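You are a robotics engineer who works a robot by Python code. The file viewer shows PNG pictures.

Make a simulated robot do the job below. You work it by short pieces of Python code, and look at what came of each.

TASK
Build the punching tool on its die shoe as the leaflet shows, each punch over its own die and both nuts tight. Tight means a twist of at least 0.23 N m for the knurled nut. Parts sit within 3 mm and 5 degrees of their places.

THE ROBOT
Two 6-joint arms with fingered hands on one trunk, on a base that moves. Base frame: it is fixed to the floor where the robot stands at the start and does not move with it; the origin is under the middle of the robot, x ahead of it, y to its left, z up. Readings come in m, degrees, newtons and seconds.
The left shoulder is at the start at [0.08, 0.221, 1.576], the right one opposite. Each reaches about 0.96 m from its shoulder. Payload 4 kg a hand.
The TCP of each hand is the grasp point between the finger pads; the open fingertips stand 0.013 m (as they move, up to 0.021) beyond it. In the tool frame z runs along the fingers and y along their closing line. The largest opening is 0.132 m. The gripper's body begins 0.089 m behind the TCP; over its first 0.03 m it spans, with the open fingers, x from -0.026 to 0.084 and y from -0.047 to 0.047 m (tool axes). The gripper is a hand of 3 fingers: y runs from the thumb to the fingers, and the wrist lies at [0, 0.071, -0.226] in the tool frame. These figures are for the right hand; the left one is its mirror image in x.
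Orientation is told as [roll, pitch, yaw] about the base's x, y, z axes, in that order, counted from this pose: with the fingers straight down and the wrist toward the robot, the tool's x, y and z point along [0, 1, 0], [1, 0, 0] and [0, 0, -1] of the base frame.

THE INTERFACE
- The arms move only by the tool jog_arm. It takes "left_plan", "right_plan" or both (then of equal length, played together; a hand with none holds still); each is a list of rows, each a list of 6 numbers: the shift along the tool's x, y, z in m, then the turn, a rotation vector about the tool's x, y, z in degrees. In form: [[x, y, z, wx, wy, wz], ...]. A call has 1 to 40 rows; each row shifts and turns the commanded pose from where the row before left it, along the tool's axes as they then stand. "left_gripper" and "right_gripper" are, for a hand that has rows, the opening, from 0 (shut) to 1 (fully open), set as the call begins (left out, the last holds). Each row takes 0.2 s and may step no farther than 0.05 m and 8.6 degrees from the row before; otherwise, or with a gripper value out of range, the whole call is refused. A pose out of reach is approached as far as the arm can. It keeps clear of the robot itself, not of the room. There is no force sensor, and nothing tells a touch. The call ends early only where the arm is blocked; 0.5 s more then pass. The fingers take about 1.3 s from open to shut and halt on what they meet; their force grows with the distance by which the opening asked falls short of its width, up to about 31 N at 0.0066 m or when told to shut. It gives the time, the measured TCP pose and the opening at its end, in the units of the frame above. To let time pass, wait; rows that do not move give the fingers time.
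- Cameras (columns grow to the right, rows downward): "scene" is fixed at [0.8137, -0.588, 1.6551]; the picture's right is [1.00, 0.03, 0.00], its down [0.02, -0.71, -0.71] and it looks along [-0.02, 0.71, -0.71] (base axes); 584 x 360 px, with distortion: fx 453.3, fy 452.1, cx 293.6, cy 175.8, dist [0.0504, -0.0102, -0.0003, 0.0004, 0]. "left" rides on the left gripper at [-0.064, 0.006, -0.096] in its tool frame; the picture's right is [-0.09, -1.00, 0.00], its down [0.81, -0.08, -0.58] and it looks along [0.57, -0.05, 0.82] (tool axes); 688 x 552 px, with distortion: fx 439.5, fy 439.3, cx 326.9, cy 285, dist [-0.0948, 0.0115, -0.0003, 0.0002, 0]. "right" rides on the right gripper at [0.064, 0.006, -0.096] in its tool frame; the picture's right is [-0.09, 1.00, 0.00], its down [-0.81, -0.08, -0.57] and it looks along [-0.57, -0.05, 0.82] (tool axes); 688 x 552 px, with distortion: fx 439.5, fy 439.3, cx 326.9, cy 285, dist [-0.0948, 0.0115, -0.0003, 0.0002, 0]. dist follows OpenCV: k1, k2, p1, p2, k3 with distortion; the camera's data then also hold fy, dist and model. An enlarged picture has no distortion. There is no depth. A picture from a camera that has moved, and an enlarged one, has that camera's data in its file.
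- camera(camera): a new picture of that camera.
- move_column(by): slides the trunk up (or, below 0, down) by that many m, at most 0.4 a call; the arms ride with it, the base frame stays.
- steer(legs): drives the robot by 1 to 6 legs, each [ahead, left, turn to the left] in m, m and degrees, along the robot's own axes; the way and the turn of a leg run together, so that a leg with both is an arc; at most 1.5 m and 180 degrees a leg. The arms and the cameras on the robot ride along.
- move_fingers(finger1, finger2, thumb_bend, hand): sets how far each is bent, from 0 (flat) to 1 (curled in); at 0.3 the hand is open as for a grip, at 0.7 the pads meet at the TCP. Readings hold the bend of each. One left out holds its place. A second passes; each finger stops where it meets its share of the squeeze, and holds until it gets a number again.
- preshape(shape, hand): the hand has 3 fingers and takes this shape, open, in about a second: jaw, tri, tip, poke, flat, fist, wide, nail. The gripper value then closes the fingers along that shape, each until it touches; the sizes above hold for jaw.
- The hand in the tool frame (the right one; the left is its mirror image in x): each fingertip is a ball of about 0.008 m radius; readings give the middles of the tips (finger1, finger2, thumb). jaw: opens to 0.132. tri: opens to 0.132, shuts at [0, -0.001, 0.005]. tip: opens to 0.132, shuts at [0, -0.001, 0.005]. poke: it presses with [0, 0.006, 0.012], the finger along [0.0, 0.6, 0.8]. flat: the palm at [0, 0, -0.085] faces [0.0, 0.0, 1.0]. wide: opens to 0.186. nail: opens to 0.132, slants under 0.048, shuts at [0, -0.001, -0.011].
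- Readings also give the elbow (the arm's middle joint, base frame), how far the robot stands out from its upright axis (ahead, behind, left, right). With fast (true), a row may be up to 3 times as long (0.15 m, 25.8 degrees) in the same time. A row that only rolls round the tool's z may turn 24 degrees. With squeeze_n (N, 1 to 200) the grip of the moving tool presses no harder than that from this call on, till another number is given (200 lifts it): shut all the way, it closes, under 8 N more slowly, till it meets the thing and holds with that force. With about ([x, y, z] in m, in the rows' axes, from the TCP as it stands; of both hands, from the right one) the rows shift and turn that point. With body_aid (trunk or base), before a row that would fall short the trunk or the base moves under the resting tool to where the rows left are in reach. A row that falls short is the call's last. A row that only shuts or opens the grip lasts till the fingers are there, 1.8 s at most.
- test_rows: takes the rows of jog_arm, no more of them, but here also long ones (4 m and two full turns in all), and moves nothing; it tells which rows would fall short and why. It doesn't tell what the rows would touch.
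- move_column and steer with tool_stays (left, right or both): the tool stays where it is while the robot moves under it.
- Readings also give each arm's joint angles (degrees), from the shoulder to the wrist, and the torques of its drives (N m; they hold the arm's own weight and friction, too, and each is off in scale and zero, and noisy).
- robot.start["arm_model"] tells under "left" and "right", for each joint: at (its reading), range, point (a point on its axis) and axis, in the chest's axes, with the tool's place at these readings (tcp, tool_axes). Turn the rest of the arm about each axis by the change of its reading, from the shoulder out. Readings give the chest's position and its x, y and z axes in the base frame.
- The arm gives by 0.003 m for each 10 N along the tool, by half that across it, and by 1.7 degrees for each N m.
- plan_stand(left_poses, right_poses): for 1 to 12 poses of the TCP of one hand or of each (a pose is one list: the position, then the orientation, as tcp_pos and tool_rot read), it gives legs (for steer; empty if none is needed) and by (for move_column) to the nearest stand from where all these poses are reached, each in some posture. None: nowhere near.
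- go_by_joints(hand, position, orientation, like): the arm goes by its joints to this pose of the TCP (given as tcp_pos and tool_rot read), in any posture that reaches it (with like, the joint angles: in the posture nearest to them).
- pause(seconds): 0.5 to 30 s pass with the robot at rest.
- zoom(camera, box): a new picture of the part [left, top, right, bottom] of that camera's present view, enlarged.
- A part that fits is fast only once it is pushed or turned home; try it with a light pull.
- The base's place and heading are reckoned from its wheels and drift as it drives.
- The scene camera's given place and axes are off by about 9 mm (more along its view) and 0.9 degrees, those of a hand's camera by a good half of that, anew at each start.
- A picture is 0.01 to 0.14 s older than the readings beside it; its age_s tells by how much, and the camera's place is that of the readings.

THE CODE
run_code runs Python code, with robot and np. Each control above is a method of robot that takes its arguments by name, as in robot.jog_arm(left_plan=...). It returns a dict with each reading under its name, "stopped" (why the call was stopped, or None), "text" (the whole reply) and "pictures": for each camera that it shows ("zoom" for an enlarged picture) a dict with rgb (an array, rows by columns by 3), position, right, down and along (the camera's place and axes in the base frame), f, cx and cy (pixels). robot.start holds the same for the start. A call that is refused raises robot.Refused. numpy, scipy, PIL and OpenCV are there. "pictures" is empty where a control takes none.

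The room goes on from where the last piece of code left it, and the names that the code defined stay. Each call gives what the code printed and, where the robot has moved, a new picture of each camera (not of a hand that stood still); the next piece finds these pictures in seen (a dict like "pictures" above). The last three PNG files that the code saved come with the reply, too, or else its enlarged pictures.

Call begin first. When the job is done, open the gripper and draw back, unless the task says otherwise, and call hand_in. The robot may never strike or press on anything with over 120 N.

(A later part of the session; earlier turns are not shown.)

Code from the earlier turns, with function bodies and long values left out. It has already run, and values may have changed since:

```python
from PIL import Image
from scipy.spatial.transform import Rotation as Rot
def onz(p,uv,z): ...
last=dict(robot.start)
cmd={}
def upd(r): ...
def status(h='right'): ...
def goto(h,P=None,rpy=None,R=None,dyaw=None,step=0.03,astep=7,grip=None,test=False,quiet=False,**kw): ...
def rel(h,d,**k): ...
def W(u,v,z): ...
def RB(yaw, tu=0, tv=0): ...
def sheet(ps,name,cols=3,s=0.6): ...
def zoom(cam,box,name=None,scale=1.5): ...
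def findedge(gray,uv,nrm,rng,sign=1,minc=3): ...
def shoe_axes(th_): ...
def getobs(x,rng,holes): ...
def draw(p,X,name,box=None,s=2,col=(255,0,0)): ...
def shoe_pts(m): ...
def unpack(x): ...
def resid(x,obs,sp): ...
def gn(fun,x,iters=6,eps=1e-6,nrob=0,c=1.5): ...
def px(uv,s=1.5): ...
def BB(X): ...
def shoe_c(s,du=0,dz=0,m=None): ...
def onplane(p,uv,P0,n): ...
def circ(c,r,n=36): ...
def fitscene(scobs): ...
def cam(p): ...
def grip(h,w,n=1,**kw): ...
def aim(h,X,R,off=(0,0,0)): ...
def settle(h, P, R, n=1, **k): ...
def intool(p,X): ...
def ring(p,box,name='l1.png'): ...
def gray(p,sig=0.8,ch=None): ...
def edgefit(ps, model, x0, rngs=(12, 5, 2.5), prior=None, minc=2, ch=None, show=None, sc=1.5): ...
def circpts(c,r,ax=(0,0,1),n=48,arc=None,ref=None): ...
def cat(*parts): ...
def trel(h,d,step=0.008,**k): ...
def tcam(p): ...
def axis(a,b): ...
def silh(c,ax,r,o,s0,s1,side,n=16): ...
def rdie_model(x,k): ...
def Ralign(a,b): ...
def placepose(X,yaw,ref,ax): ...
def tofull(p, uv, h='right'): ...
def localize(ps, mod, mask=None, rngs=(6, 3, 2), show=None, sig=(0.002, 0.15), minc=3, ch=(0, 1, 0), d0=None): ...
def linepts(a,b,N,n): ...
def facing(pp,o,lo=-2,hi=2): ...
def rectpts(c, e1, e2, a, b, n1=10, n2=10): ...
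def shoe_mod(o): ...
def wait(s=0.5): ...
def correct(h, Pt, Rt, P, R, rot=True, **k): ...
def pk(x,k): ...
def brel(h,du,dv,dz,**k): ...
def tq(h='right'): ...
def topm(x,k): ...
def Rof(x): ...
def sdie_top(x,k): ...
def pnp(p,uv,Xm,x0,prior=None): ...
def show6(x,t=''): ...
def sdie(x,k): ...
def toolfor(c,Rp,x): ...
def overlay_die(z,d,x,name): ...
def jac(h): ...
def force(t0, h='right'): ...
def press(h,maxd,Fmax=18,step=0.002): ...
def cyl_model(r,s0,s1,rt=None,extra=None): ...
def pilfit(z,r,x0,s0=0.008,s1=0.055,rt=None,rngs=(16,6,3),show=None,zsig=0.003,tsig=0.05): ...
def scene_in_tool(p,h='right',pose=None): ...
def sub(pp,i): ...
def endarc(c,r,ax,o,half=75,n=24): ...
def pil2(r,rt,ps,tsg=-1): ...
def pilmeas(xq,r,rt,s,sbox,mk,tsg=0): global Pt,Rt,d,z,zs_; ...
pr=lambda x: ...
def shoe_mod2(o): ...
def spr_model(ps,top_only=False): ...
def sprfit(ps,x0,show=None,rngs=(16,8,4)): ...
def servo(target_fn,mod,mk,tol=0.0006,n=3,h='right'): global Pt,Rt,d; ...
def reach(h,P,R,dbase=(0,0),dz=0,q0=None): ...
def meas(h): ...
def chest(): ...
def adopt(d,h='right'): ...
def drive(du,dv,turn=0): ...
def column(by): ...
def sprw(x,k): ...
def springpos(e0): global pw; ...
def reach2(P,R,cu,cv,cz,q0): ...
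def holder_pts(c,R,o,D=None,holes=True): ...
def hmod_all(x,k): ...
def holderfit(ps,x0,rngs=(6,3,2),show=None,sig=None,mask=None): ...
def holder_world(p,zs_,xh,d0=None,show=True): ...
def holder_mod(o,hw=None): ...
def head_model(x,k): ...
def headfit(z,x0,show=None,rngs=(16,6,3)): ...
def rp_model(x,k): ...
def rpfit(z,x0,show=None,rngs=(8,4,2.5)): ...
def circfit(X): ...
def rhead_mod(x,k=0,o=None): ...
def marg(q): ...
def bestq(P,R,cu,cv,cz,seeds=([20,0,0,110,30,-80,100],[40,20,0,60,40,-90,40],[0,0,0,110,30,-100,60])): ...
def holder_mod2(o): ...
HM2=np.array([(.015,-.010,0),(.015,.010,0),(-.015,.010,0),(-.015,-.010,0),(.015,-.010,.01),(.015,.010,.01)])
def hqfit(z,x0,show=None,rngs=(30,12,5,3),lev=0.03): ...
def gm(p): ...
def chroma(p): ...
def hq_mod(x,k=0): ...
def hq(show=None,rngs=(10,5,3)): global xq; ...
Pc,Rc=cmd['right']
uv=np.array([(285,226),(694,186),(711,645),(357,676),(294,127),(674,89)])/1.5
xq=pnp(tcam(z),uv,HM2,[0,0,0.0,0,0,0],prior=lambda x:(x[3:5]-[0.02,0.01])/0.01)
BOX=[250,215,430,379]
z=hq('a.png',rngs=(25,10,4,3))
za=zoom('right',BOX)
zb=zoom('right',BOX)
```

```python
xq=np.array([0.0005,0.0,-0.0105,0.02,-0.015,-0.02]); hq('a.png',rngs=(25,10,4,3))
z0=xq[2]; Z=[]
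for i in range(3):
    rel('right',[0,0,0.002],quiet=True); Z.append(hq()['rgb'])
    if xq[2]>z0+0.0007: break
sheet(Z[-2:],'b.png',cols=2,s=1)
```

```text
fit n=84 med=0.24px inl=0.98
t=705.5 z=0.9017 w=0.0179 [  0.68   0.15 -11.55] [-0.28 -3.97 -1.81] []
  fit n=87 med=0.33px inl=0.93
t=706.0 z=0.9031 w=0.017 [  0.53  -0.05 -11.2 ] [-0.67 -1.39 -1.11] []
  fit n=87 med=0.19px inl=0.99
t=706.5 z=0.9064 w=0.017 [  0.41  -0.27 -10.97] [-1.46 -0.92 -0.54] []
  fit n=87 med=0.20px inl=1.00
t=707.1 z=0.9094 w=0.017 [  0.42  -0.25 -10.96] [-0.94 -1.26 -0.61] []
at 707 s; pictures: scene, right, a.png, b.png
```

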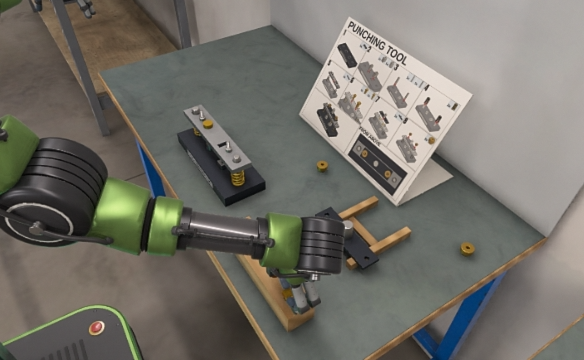

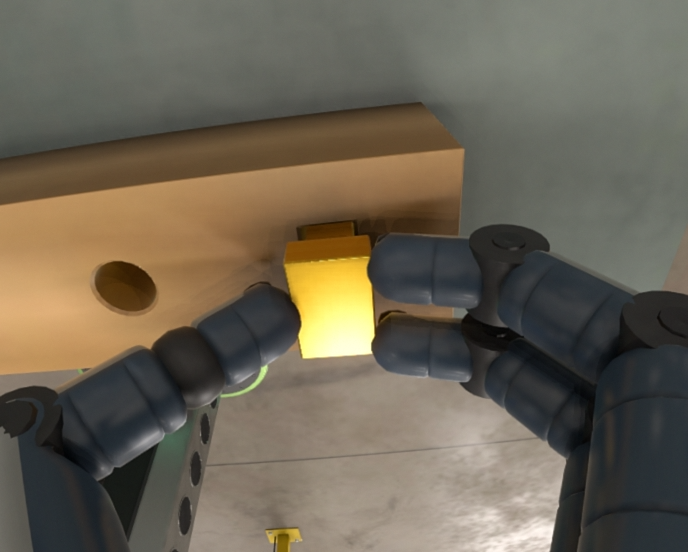

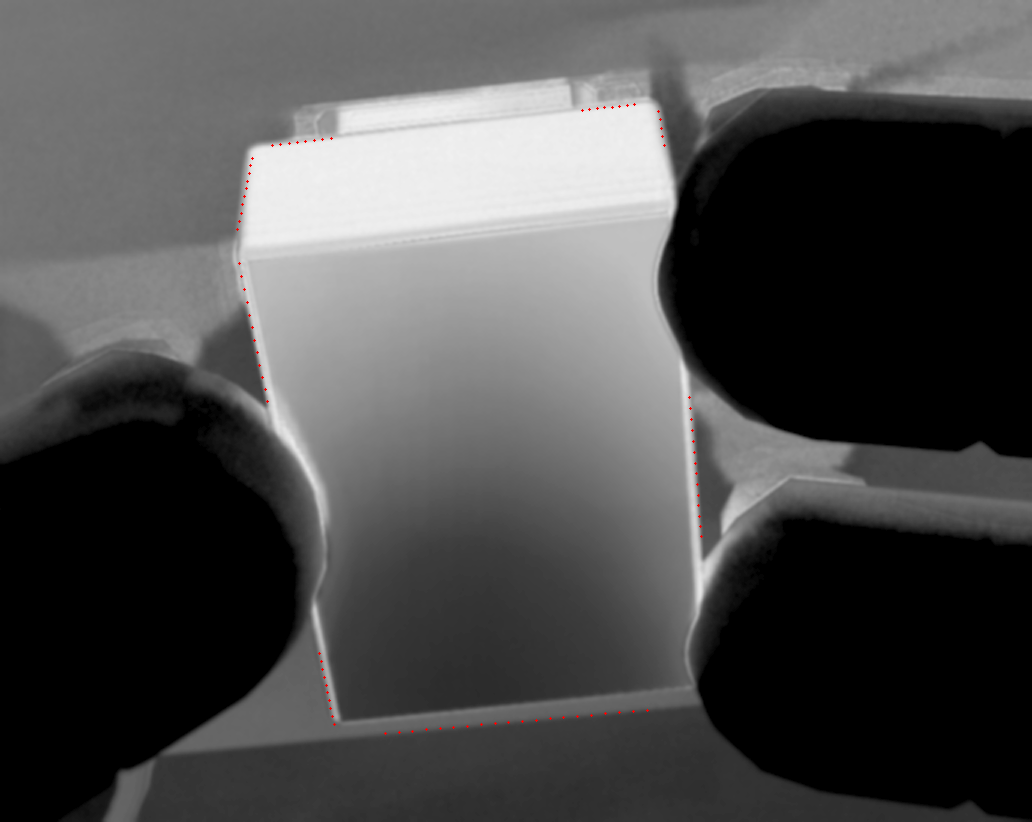

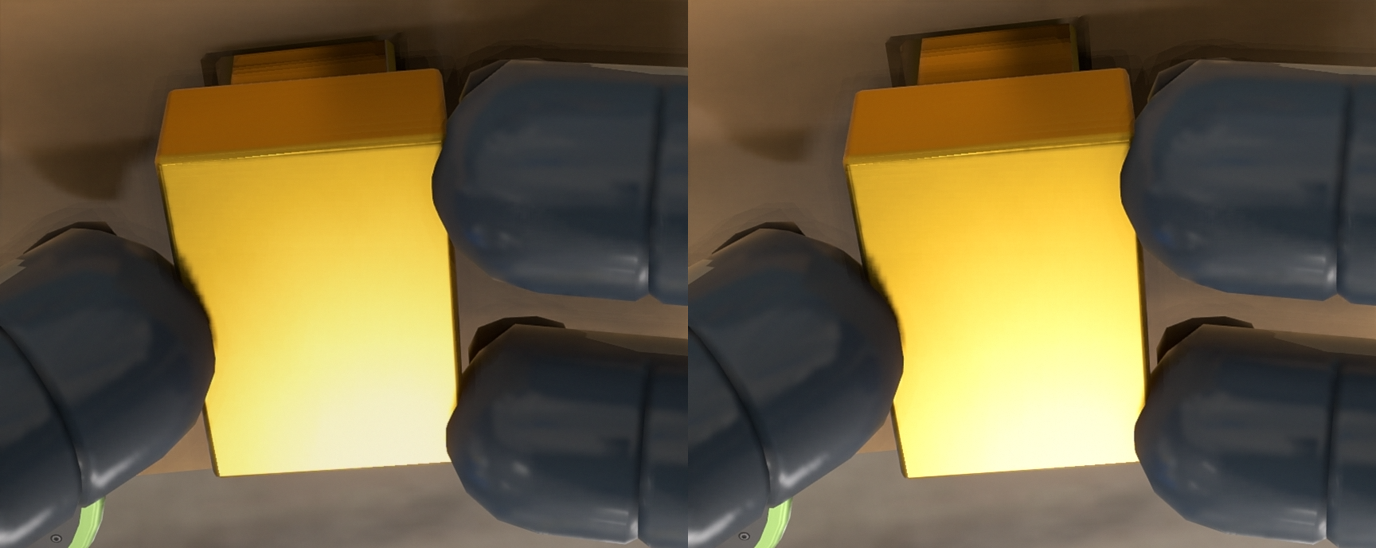

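```python
z0=xq[2]; Z=[]; BOX=[250,190,430,364]
for i in range(8):
    rel('right',[0,0,0.002],quiet=True); Z.append(hq()['rgb'])
    if xq[2]>z0+0.0006 or meas('right')[0][2]>0.9245: break
sheet(Z[-4:],'b.png',cols=2,s=1)
```

```text
fit n=87 med=0.20px inl=1.00
t=707.7 z=0.9103 w=0.017 [  0.38  -0.23 -10.9 ] [-1.54 -1.39 -0.43] []
  fit n=83 med=0.21px inl=0.99
t=708.3 z=0.9113 w=0.0174 [  0.4   -0.26 -10.83] [ 0.11 -2.27 -0.64] []
  fit n=87 med=0.19px inl=1.00
t=709.1 z=0.9139 w=0.0174 [  0.42  -0.16 -10.87] [ 0.45 -1.59 -0.66] []
  fit n=87 med=0.18px inl=1.00
t=709.6 z=0.9156 w=0.0174 [  0.45  -0.15 -10.91] [ 0.92 -1.38 -0.66] []
  fit n=87 med=0.20px inl=1.00
t=710.1 z=0.9185 w=0.0174 [  0.47  -0.12 -10.85] [ 0.04 -1.46 -0.7 ] []
  fit n=87 med=0.23px inl=1.00
t=710.6 z=0.9220 w=0.0174 [  0.5   -0.12 -10.83] [ 0.02 -1.59 -0.7 ] []
  fit n=87 med=0.20px inl=1.00
t=711.1 z=0.9212 w=0.0174 [  0.5   -0.13 -10.81] [ 0.49 -1.51 -0.66] []
  fit n=87 med=0.19px inl=1.00
t=711.8 z=0.9236 w=0.0174 [  0.51  -0.12 -10.83] [ 0.06 -1.4  -0.73] []
at 712 s; pictures: scene, right, b.png
```

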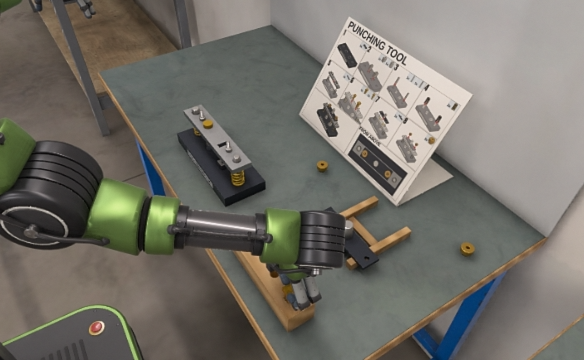

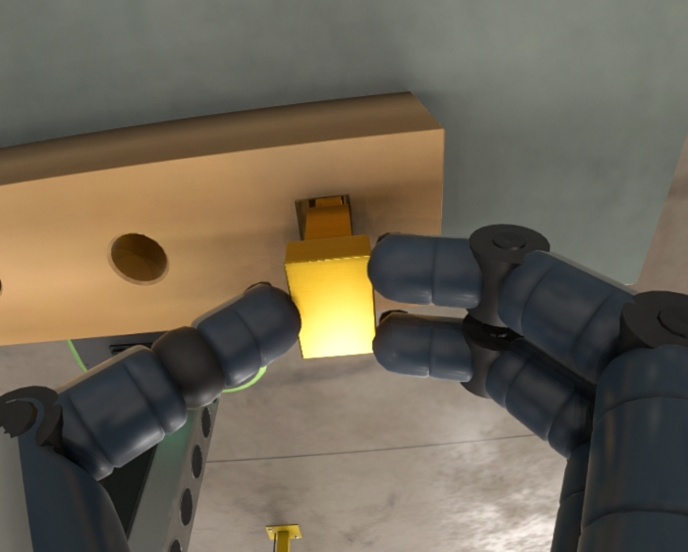

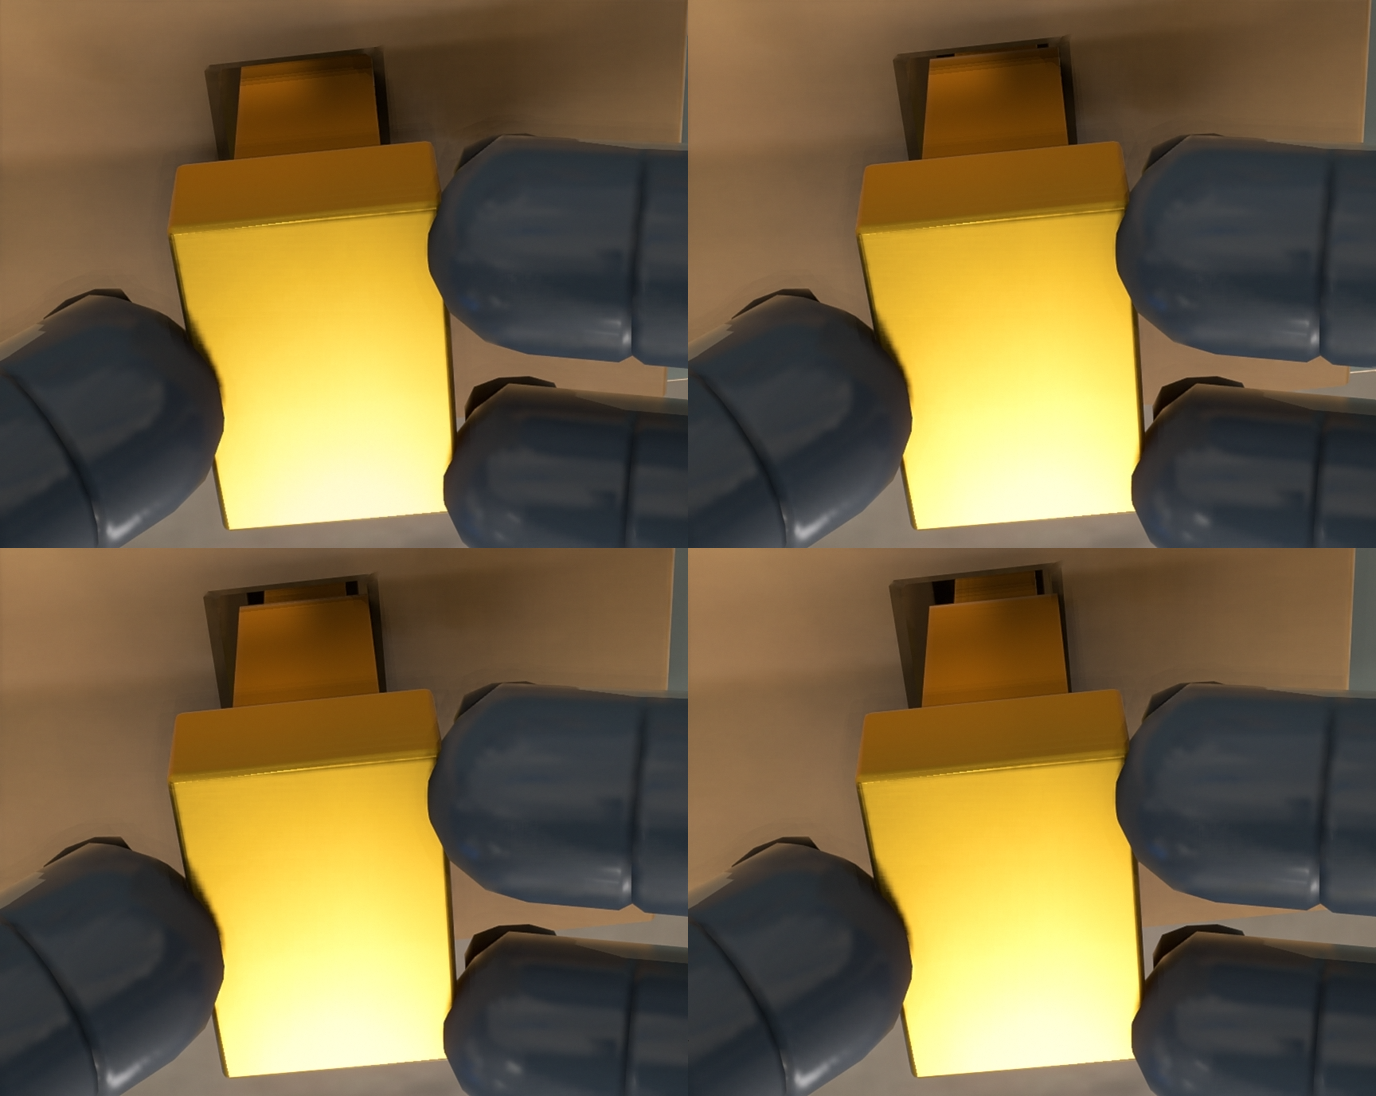

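```python
rel('right',[0,0,0.003],quiet=True); hq()
zt=zoom('right',[270,170,385,262],'a.png',1.5); status()
```

```text
fit n=87 med=0.19px inl=1.00
t=712.5 z=0.9274 w=0.0163 [  0.5    0.2  -10.66] [ 0.44 -0.52 -0.96] []
t=712.5 right P=[ 0.8025 -0.151   0.9274] rpy=[  0.2  -1.3 -55.1] err_mm=[ 1.8 -0.1  0.4] errdeg=[ 0.3 -0.   0. ] w=0.0163 q=[  28   27    0   53   33 -100   59]
at 712 s; pictures: scene, right, a.png
```

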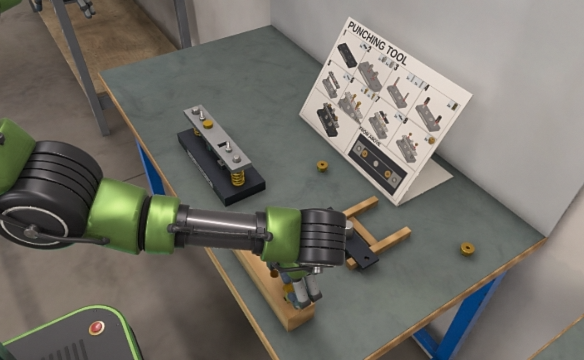

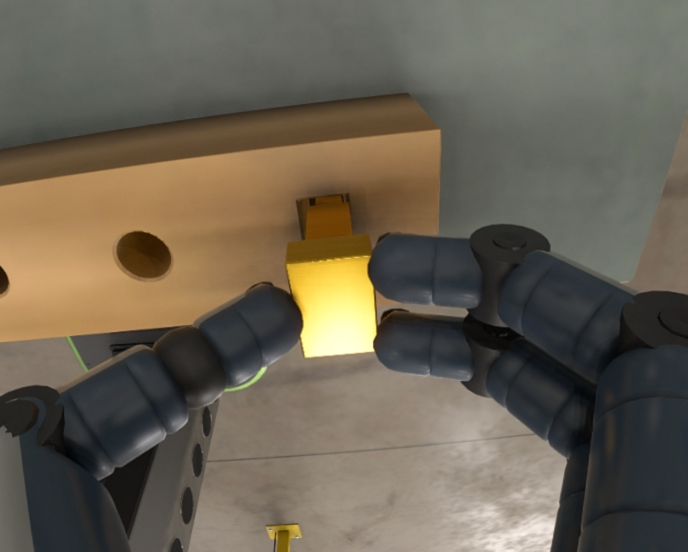

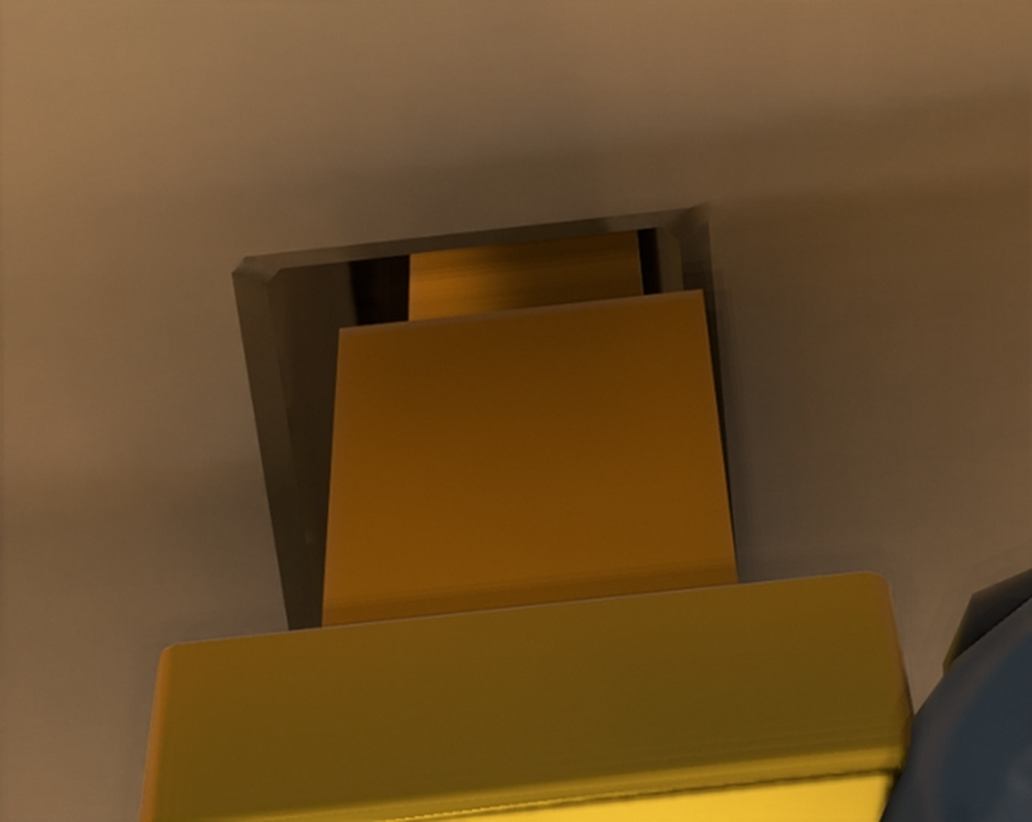

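```python
ct=tcam(zt)
# rack plane in tool frame: from raw z (rack top raw ~0.8985)
P,R=zt['tcp']; cw=cam(zt)
for zr_ in (0.8975,0.8985,0.8995):
    X=onz(cw,np.array([(231,262),(711,203),(268,270),(680,226)])/1.5,zr_); Xt=(X-P)@R
    print(zr_,np.round(Xt*1000,2).tolist(),np.linalg.norm(X[0]-X[1]))
for zz in (0.0223,0.0233,0.0243):
    X=onz(ct,np.array([(339,328),(703,290)])/1.5,zz); print('shoulder',zz,np.round(X*1000,2).tolist(),np.linalg.norm(X[0]-X[1]))
for zz in (0.028,0.030):
    X=onz(ct,np.array([(409,290),(640,265)])/1.5,zz); print('tip',zz,np.round(X*1000,2).tolist(),np.linalg.norm(X[0]-X[1]))
```

```text
0.8975 [[12.8, -10.36, 29.72], [13.19, 6.2, 30.09], [12.37, -9.14, 29.74], [12.46, 5.09, 30.07]] 0.016566057840873085
0.8985 [[13.24, -10.23, 28.72], [13.62, 6.19, 29.1], [12.82, -9.02, 28.75], [12.91, 5.08, 29.07]] 0.016432929450869597
0.8995 [[13.68, -10.11, 27.73], [14.06, 6.18, 28.1], [13.26, -8.91, 27.75], [13.35, 5.08, 28.07]] 0.016299801060866127
shoulder 0.0223 [[13.44, -6.26, 22.3], [13.62, 5.65, 22.3]] 0.011915745775622264
shoulder 0.0233 [[12.97, -6.36, 23.3], [13.15, 5.66, 23.3]] 0.012018013917121914
shoulder 0.0243 [[12.51, -6.45, 24.3], [12.69, 5.67, 24.3]] 0.012120282058621562
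tip 0.028 [[11.95, -4.26, 28.0], [12.1, 3.63, 28.0]] 0.00789423254494255
tip 0.03 [[11.04, -4.41, 30.0], [11.19, 3.61, 30.0]] 0.00802341880568835
at 712 s; pictures: none, as the robot has not moved
```

```python
def twist(h,deg,about=(0,0,0),extra=(0,0,0),**k):
    Pc,Rc=cmd[h]; R2=Rc@Rot.from_rotvec([0,0,np.radians(deg)]).as_matrix(); a=np.array(about,float)
    return goto(h,Pc+Rc@a-R2@a+Rc@np.array(extra,float),R=R2,quiet=True,**k)
trel('right',[-0.0016,-0.0014,0.002],quiet=True); wait(0.5); hq()
za=zoom('right',[270,170,385,262])
twist('right',8,(0.001,-0.0003,0),astep=3); wait(0.5); hq(); zb=zoom('right',[270,170,385,262]); status()
sheet([za['rgb'],zb['rgb']],'a.png',cols=2,s=1)
```

```text
fit n=87 med=0.19px inl=1.00
t=713.5 z=0.9252 w=0.0162 [  0.5    0.6  -10.54] [ 1.89  0.29 -0.96] []
  fit n=87 med=0.20px inl=1.00
t=715.1 z=0.9249 w=0.0168 [  0.45   0.28 -10.59] [ 1.22 -0.71 -0.53] []
t=715.1 right P=[ 0.8005 -0.1522  0.9249] rpy=[  0.4  -1.3 -63.2] err_mm=[ 2.  -1.6 -0.1] errdeg=[ 0.2 -0.1 -0.1] w=0.0168 q=[ 29  25   0  56  36 -97  66]
at 715 s; pictures: scene, right, a.png
```

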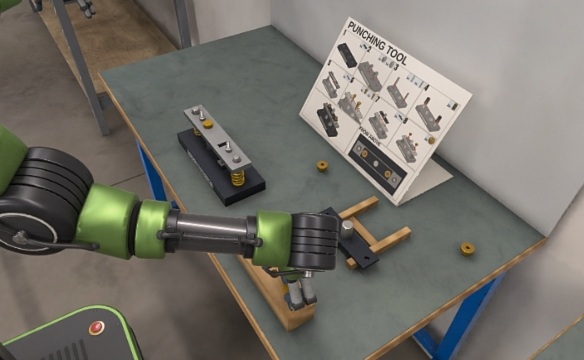

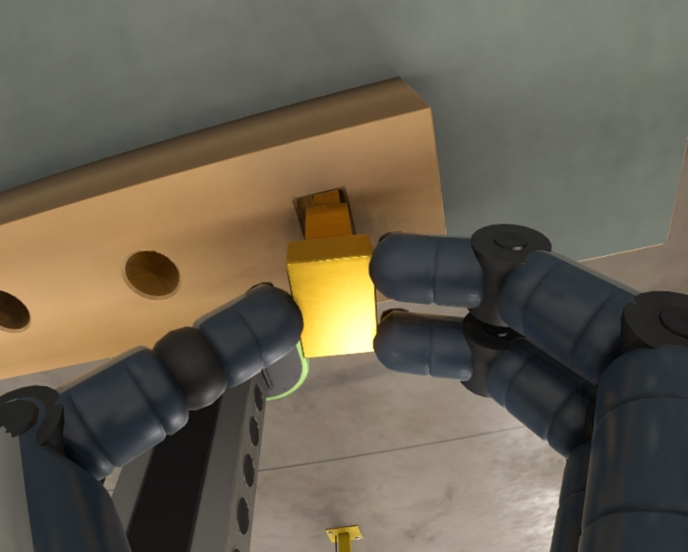

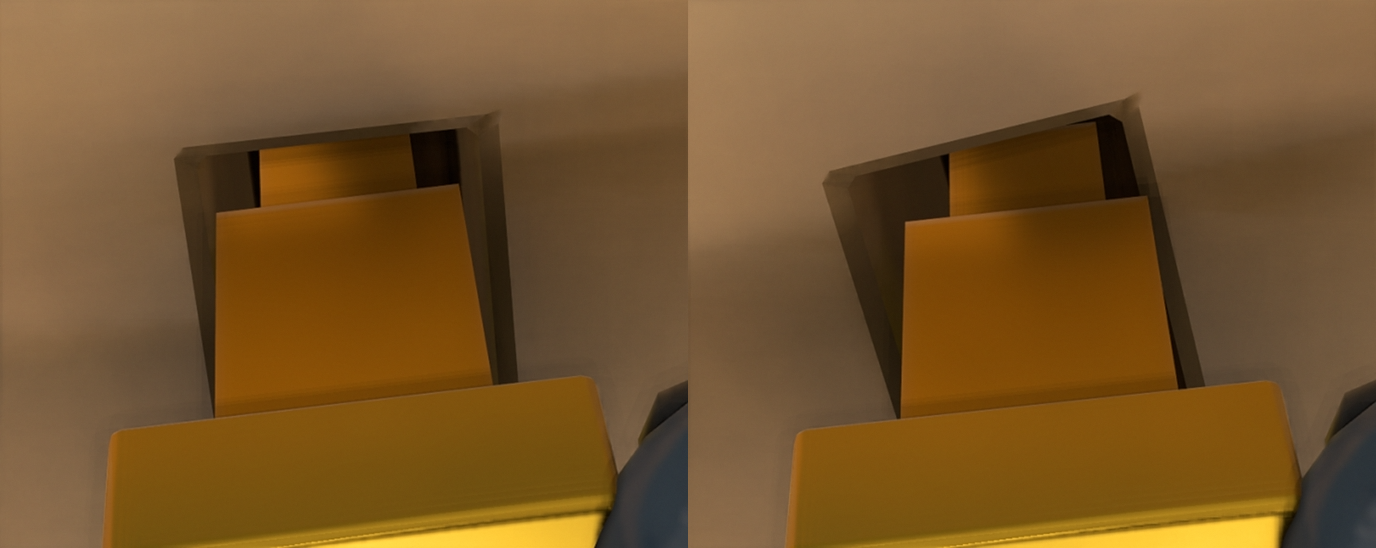

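```python
def slotchk(z,sl,sh,zr_=0.8985):
    P,R=z['tcp']; X=(onz(cam(z),np.array(sl,float),zr_)-P)@R
    S=onz(tcam(z),np.array(sh,float),xq[2]+0.034)
    def cen(X,L):
        t=X[1]-X[0]; t[2]=0; t/=np.linalg.norm(t); n=np.array([t[1],-t[0],0]); return X.mean(0)-n*L,np.degrees(np.arctan2(-t[0],t[1]))
    c1,a1=cen(X,0.0142); c2,a2=cen(S,0.012); print('slot',np.round(c1*1000,2),round(a1,1),'shank',np.round(c2*1000,2),round(a2,1)); return c1-c2
e=slotchk(zb,[(821-688,175),(1141-688,92)],[(905-688,222),(1148-688,196)])
twist('right',7.5,(0.001,-0.0003,0),extra=(e[0]*.5,e[1]*.5,0),astep=3); wait(0.5); hq(); zb=zoom('right',[270,170,385,262],'a.png',1); status()
```

```text
slot [ 1.73 -0.56 26.45] -9.3 shank [ 0.9  -0.59 23.41] -1.0
  fit n=87 med=0.19px inl=1.00
t=716.5 z=0.9246 w=0.0168 [  0.42   0.29 -10.61] [ 1.43 -0.1  -0.4 ] []
t=716.5 right P=[ 0.7999 -0.1517  0.9246] rpy=[  0.3  -1.3 -70.6] err_mm=[ 1.1 -1.4 -0.4] errdeg=[ 0.1  0.2 -0. ] w=0.0168 q=[ 29  23   0  59  37 -93  72]
at 716 s; pictures: scene, right, a.png
```

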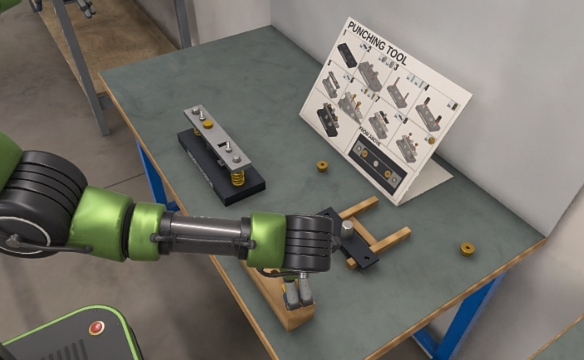

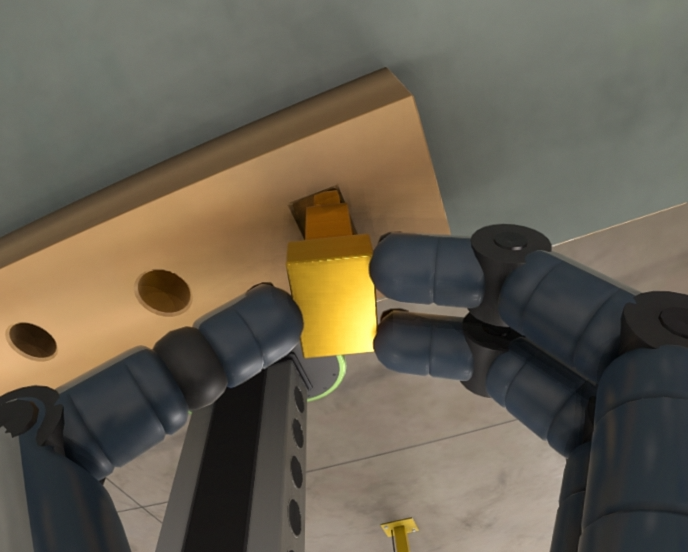

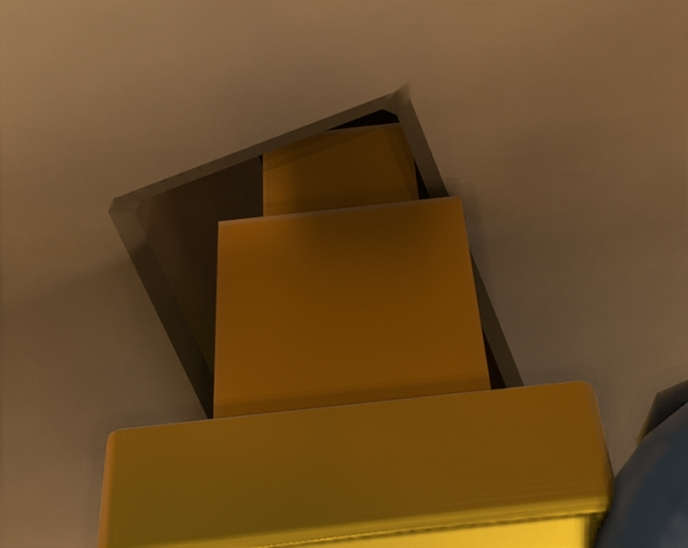

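```python
e=slotchk(zb,[(107,203),(409,83)],[(218,222),(461,197)])
twist('right',1.0,(0.001,-0.0003,0),astep=3)
press('right',0.009,Fmax=4,step=0.0015); wait(0.5); hq(); zb=zoom('right',[270,170,385,262],'a.png',1); status()
```

```text
slot [ 1.95 -0.55 26.08] -16.7 shank [ 0.87 -0.59 23.39] -0.8
  d=2 z=0.9257 ez=2.2 F=[-0.5  0.2  0.4]
  d=3 z=0.9252 ez=3.2 F=[-0.3  0.3  2.5]
  d=5 z=0.9237 ez=3.2 F=[-0.3  0.2  4.9]
  fit n=87 med=0.18px inl=1.00
t=719.0 z=0.9235 w=0.0172 [  0.39   0.43 -12.29] [ 1.71 -0.83 -0.89] []
t=719.0 right P=[ 0.8    -0.1514  0.9235] rpy=[  0.7  -1.6 -71.4] err_mm=[ 1.2 -1.1  3. ] errdeg=[-0.1 -0.3  0.2] w=0.0172 q=[ 29  23   0  59  37 -92  72]
at 719 s; pictures: scene, a.png
```

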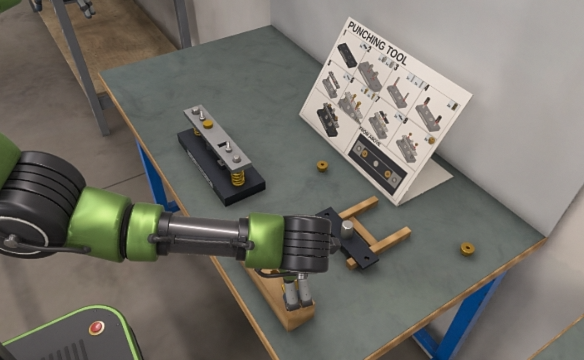

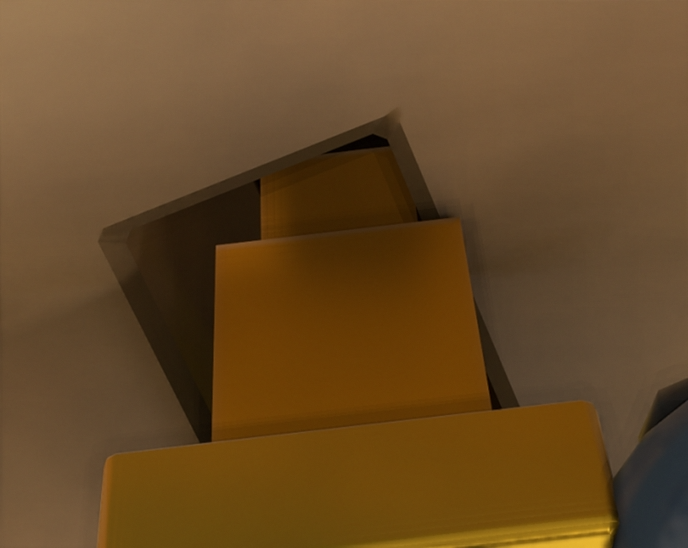

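```python
rel('right',[0,0,0.0015],quiet=True)
grip('right',0.034,n=4); wait(0.5); hq(); zb=zoom('right',[250,190,430,364],'a.png',1); status()
```

```text
w 0.0338 bend [0.64, 0.64, 0.48] tips [[0.0115, 0.0253, -0.0105], [-0.0122, 0.0251, -0.0115], [-0.0005, -0.0262, -0.0114]]
  fit n=1 med=0.00px inl=1.00
t=721.7 z=0.9221 w=0.0338 [  0.03   0.5  -12.65] [ 1.71 -0.86 -0.92] []
t=721.7 right P=[ 0.7994 -0.15    0.9221] rpy=[  0.7  -1.6 -71.5] err_mm=[0.6 0.3 0.1] errdeg=[-0.1 -0.3  0.1] w=0.0338 q=[ 29  23   0  59  37 -92  72]
at 722 s; pictures: scene, right, a.png
```

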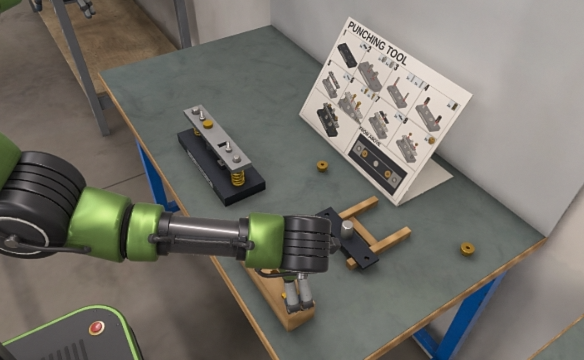

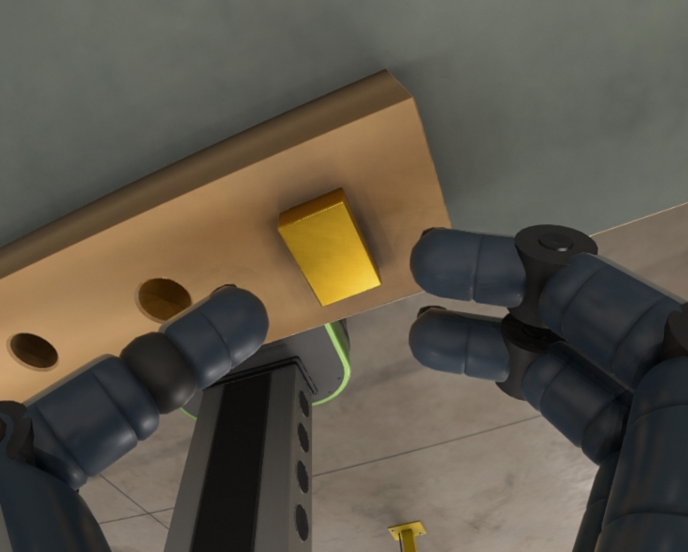

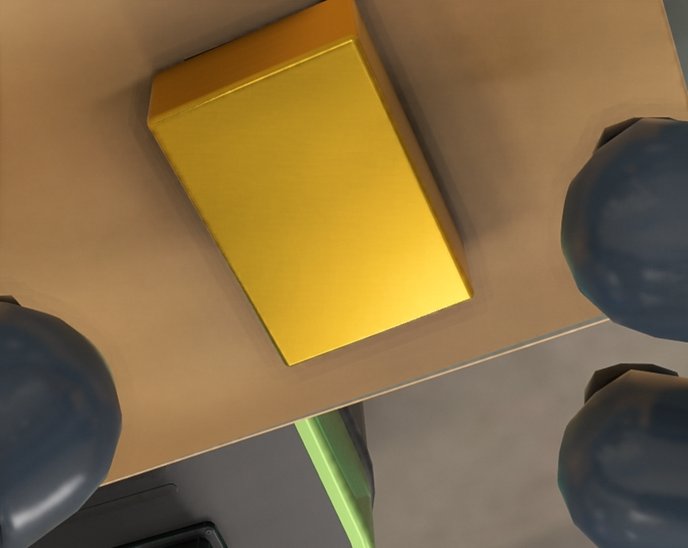

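```python
goto('right',W(0.5862,-0.5680,0.9075),R=RB(-88.5)@Rot.from_rotvec([np.radians(-1.3),0,0]).as_matrix(),step=0.006,astep=5,grip=0.032/0.132); wait(0.6)
BOX=[250,200,430,364]; z=zoom('right',BOX,'a.png',1.5)
```

```text
t=723.1 right P=[ 0.8043 -0.1495  0.9091] rpy=[  0.4  -1.1 -55.3] err_mm=[2.  0.6 1.6] errdeg=[ 0.4 -0.2 -0.2] w=0.0322 q=[ 28  29   0  46  33 -96  56]
at 724 s; pictures: scene, right, a.png
```

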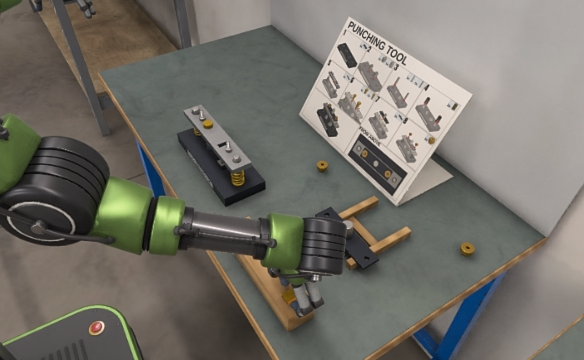

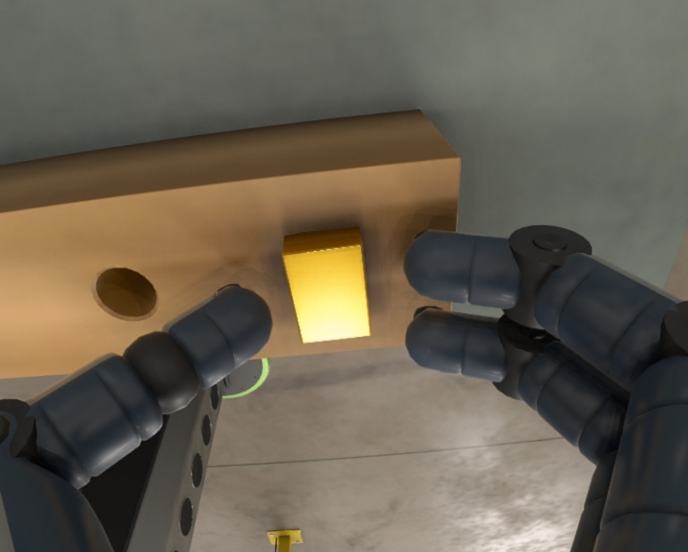

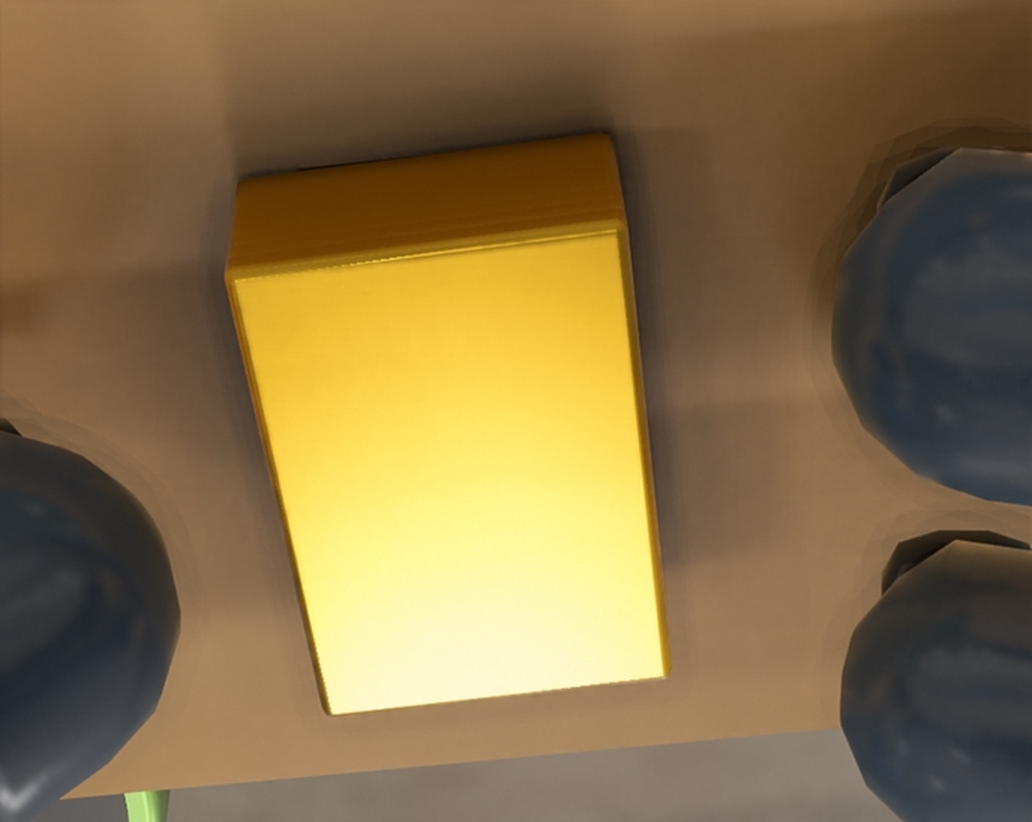

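```python
uv=np.array([(225,279),(628,227),(671,678),(323,717),(237,181),(612,130)])/1.5
xq=pnp(tcam(z),uv,HM2,[0,0,0.0,0,0,0],prior=lambda x:(x[3:5]-[0.02,0.0])/0.01); show6(xq); hq(rngs=(5,3))
twist('right',np.degrees(xq[5])*0.7,(0,0,0),extra=(xq[0]-0.0003,xq[1]-0.0005,0.003)); wait(0.5)
xq=np.array([0.0003,0.0005,xq[2]-0.003,xq[3],xq[4],xq[5]*.3]); BOX=[250,215,430,379]; hq(rngs=(25,10,4,3))
press('right',0.012,Fmax=3,step=0.0015); wait(0.5); print(last['right_fingertips'])
xq[2]=-0.0108; z=hq('a.png',rngs=(25,10,4,3))
```

```text
pnp rms 0.67
 [-2.41 -1.4  -1.56] [ 1.45  0.47 -1.82] []
  fit n=72 med=0.20px inl=0.96
t=723.7 z=0.9090 w=0.0322 [-2.06 -1.44 -1.84] [ 0.62 -1.13 -2.27] []
  fit n=70 med=0.23px inl=0.94
t=724.8 z=0.9061 w=0.0322 [ 1.13  0.12 -4.76] [ 0.87 -1.36 -0.8 ] []
  d=2 z=0.9036 ez=0.6 F=[-0.5  0.2  1. ]
  d=3 z=0.9015 ez=0.0 F=[-0.6 -0.5  1.8]
  d=5 z=0.9008 ez=0.8 F=[-0.4  0.4  1. ]
  d=6 z=0.8992 ez=0.7 F=[-0.7  0.3  1.8]
  d=8 z=0.8988 ez=1.8 F=[-0.4  1.4  3.7]
[[0.0115, 0.024, -0.0108], [-0.0128, 0.0246, -0.0107], [0.0003, -0.0246, -0.0116]]
  fit n=70 med=0.20px inl=0.99
t=728.3 z=0.8987 w=0.0324 [  1.19   0.44 -11.12] [ 0.59 -1.09 -0.76] []
at 728 s; pictures: scene, right, a.png
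```

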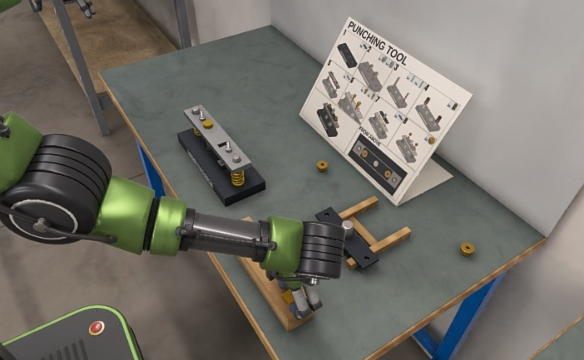

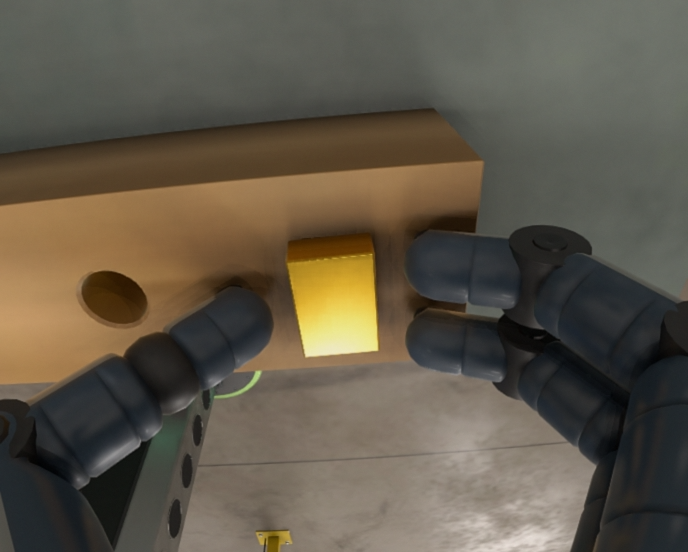

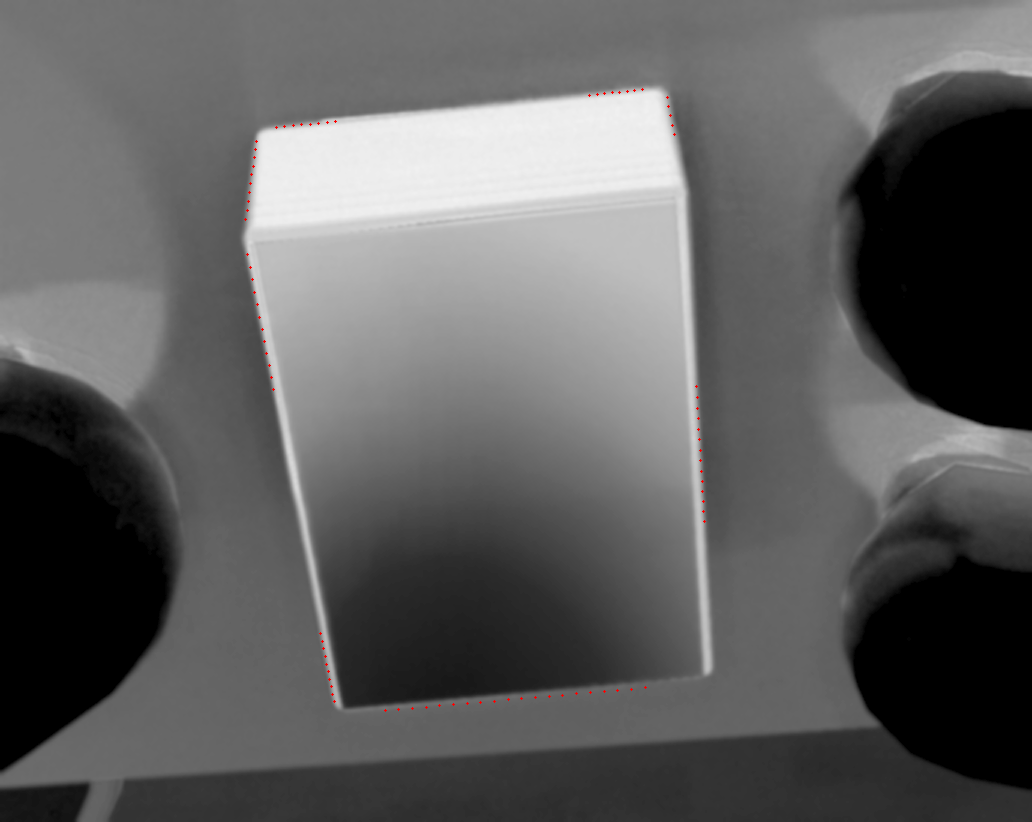

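```python
trel('right',[0.0012,0,-0.004],quiet=True)
press('right',0.006,Fmax=3,step=0.0015); z=hq(rngs=(20,8,3))
grip('right',0,squeeze_n=5); wait(1.0); print(last['right_fingertips'])
BOX=[250,190,430,364]
hq(rngs=(25,10,4,3))
rel('right',[0,0,0.006],step=0.003,quiet=True); hq(rngs=(15,6,3))
for i in range(3):
    rel('right',[0,0,0.002],quiet=True); z=hq()
Image.fromarray(z['rgb']).save('a.png')
```

```text
d=2 z=0.9010 ez=1.5 F=[-0.5  0.3  0.8]
  d=3 z=0.8995 ez=1.5 F=[-0.9  0.2  2.6]
  d=5 z=0.8975 ez=1.0 F=[-0.5  0.6  2.4]
  d=6 z=0.8979 ez=2.9 F=[-1.9  0.9  7.1]
  fit n=70 med=0.21px inl=0.97
t=731.8 z=0.8979 w=0.0329 [  0.11   0.01 -11.32] [ 0.72 -1.04 -0.69] []
w 0.0186 bend [0.71, 0.71, 0.49] tips [[0.0121, 0.0159, -0.0104], [-0.0125, 0.016, -0.0107], [-0.0001, -0.0183, -0.0133]]
[[0.0121, 0.0159, -0.0104], [-0.0125, 0.016, -0.0107], [-0.0001, -0.0183, -0.0133]]
  fit n=65 med=0.40px inl=0.95
t=734.2 z=0.8972 w=0.0185 [ -1.37   0.28 -11.75] [ 1.58 -0.31 -0.38] []
  fit n=63 med=0.39px inl=0.92
t=735.1 z=0.9014 w=0.0178 [ -0.74  -0.13 -11.54] [-2.42 -5.44 -1.99] []
  fit n=87 med=0.20px inl=0.95
t=735.8 z=0.9032 w=0.0178 [ -1.15  -0.15 -10.79] [-0.57  1.8  -0.69] []
  fit n=87 med=0.25px inl=1.00
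t=736.6 z=0.9043 w=0.0177 [ -1.23  -0.17 -10.72] [-0.39  2.09 -0.56] []
  fit n=87 med=0.18px inl=1.00
t=737.2 z=0.9071 w=0.0174 [ -1.2   -0.17 -10.72] [-0.41  2.05 -0.63] []
at 737 s; pictures: scene, right, a.png
```

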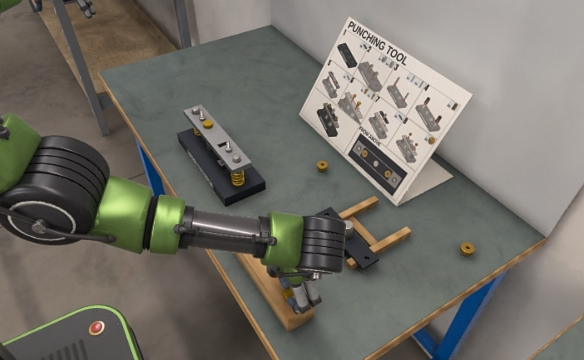

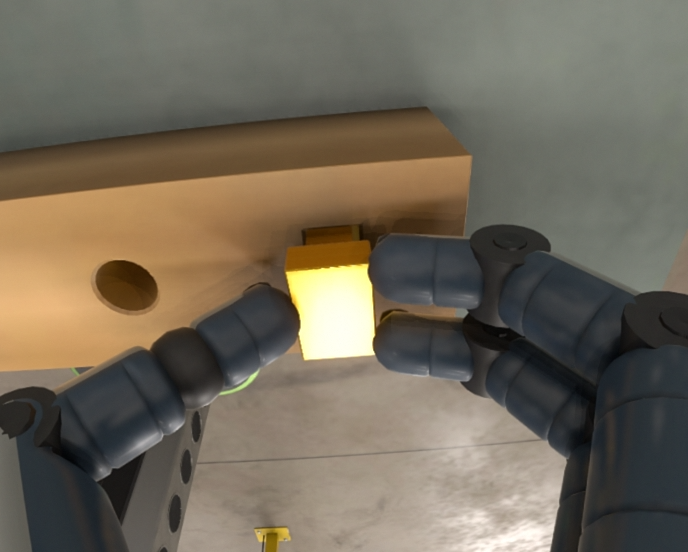

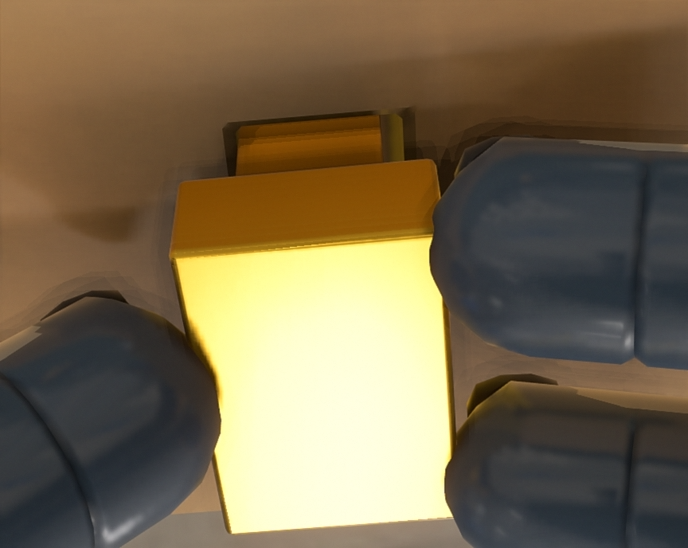

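```python
z0=xq[2]; Z=[]
trel('right',[0,0.0008,-0.002],quiet=True); Z.append(hq()['rgb'])
for i in range(10):
    rel('right',[0,0,0.002],quiet=True); Z.append(hq()['rgb'])
    if xq[2]>z0+0.0007 or meas('right')[0][2]>0.9255: break
sheet(Z[-2:],'b.png',cols=2,s=1)
zt=zoom('right',[270,170,385,262],'a.png',1)
```

```text
fit n=87 med=0.20px inl=0.99
t=737.7 z=0.9090 w=0.0174 [ -1.21   0.08 -10.83] [ 0.56  2.02 -0.54] []
  fit n=86 med=0.22px inl=1.00
t=738.4 z=0.9113 w=0.0174 [ -1.24   0.1  -10.77] [ 1.51  2.17 -0.42] []
  fit n=86 med=0.18px inl=1.00
t=738.9 z=0.9129 w=0.0174 [ -1.19   0.11 -10.83] [ 1.31  2.23 -0.42] []
  fit n=87 med=0.18px inl=0.99
t=739.4 z=0.9146 w=0.0174 [ -1.17   0.11 -10.83] [ 1.56  2.45 -0.37] []
  fit n=87 med=0.19px inl=0.99
t=740.2 z=0.9167 w=0.0174 [ -1.14   0.13 -10.85] [ 0.91  2.26 -0.45] []
  fit n=87 med=0.20px inl=0.99
t=740.7 z=0.9195 w=0.0174 [ -1.11   0.13 -10.83] [ 1.21  2.17 -0.45] []
  fit n=87 med=0.19px inl=0.99
t=741.4 z=0.9210 w=0.0174 [ -1.11   0.13 -10.83] [ 0.97  2.13 -0.48] []
  fit n=87 med=0.17px inl=0.99
t=741.9 z=0.9243 w=0.0174 [ -1.12   0.13 -10.8 ] [ 0.97  2.11 -0.48] []
  fit n=86 med=0.17px inl=1.00
t=742.4 z=0.9256 w=0.0174 [ -1.11   0.13 -10.82] [ 0.99  2.08 -0.48] []
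at 742 s; pictures: scene, right, b.png, a.png
```

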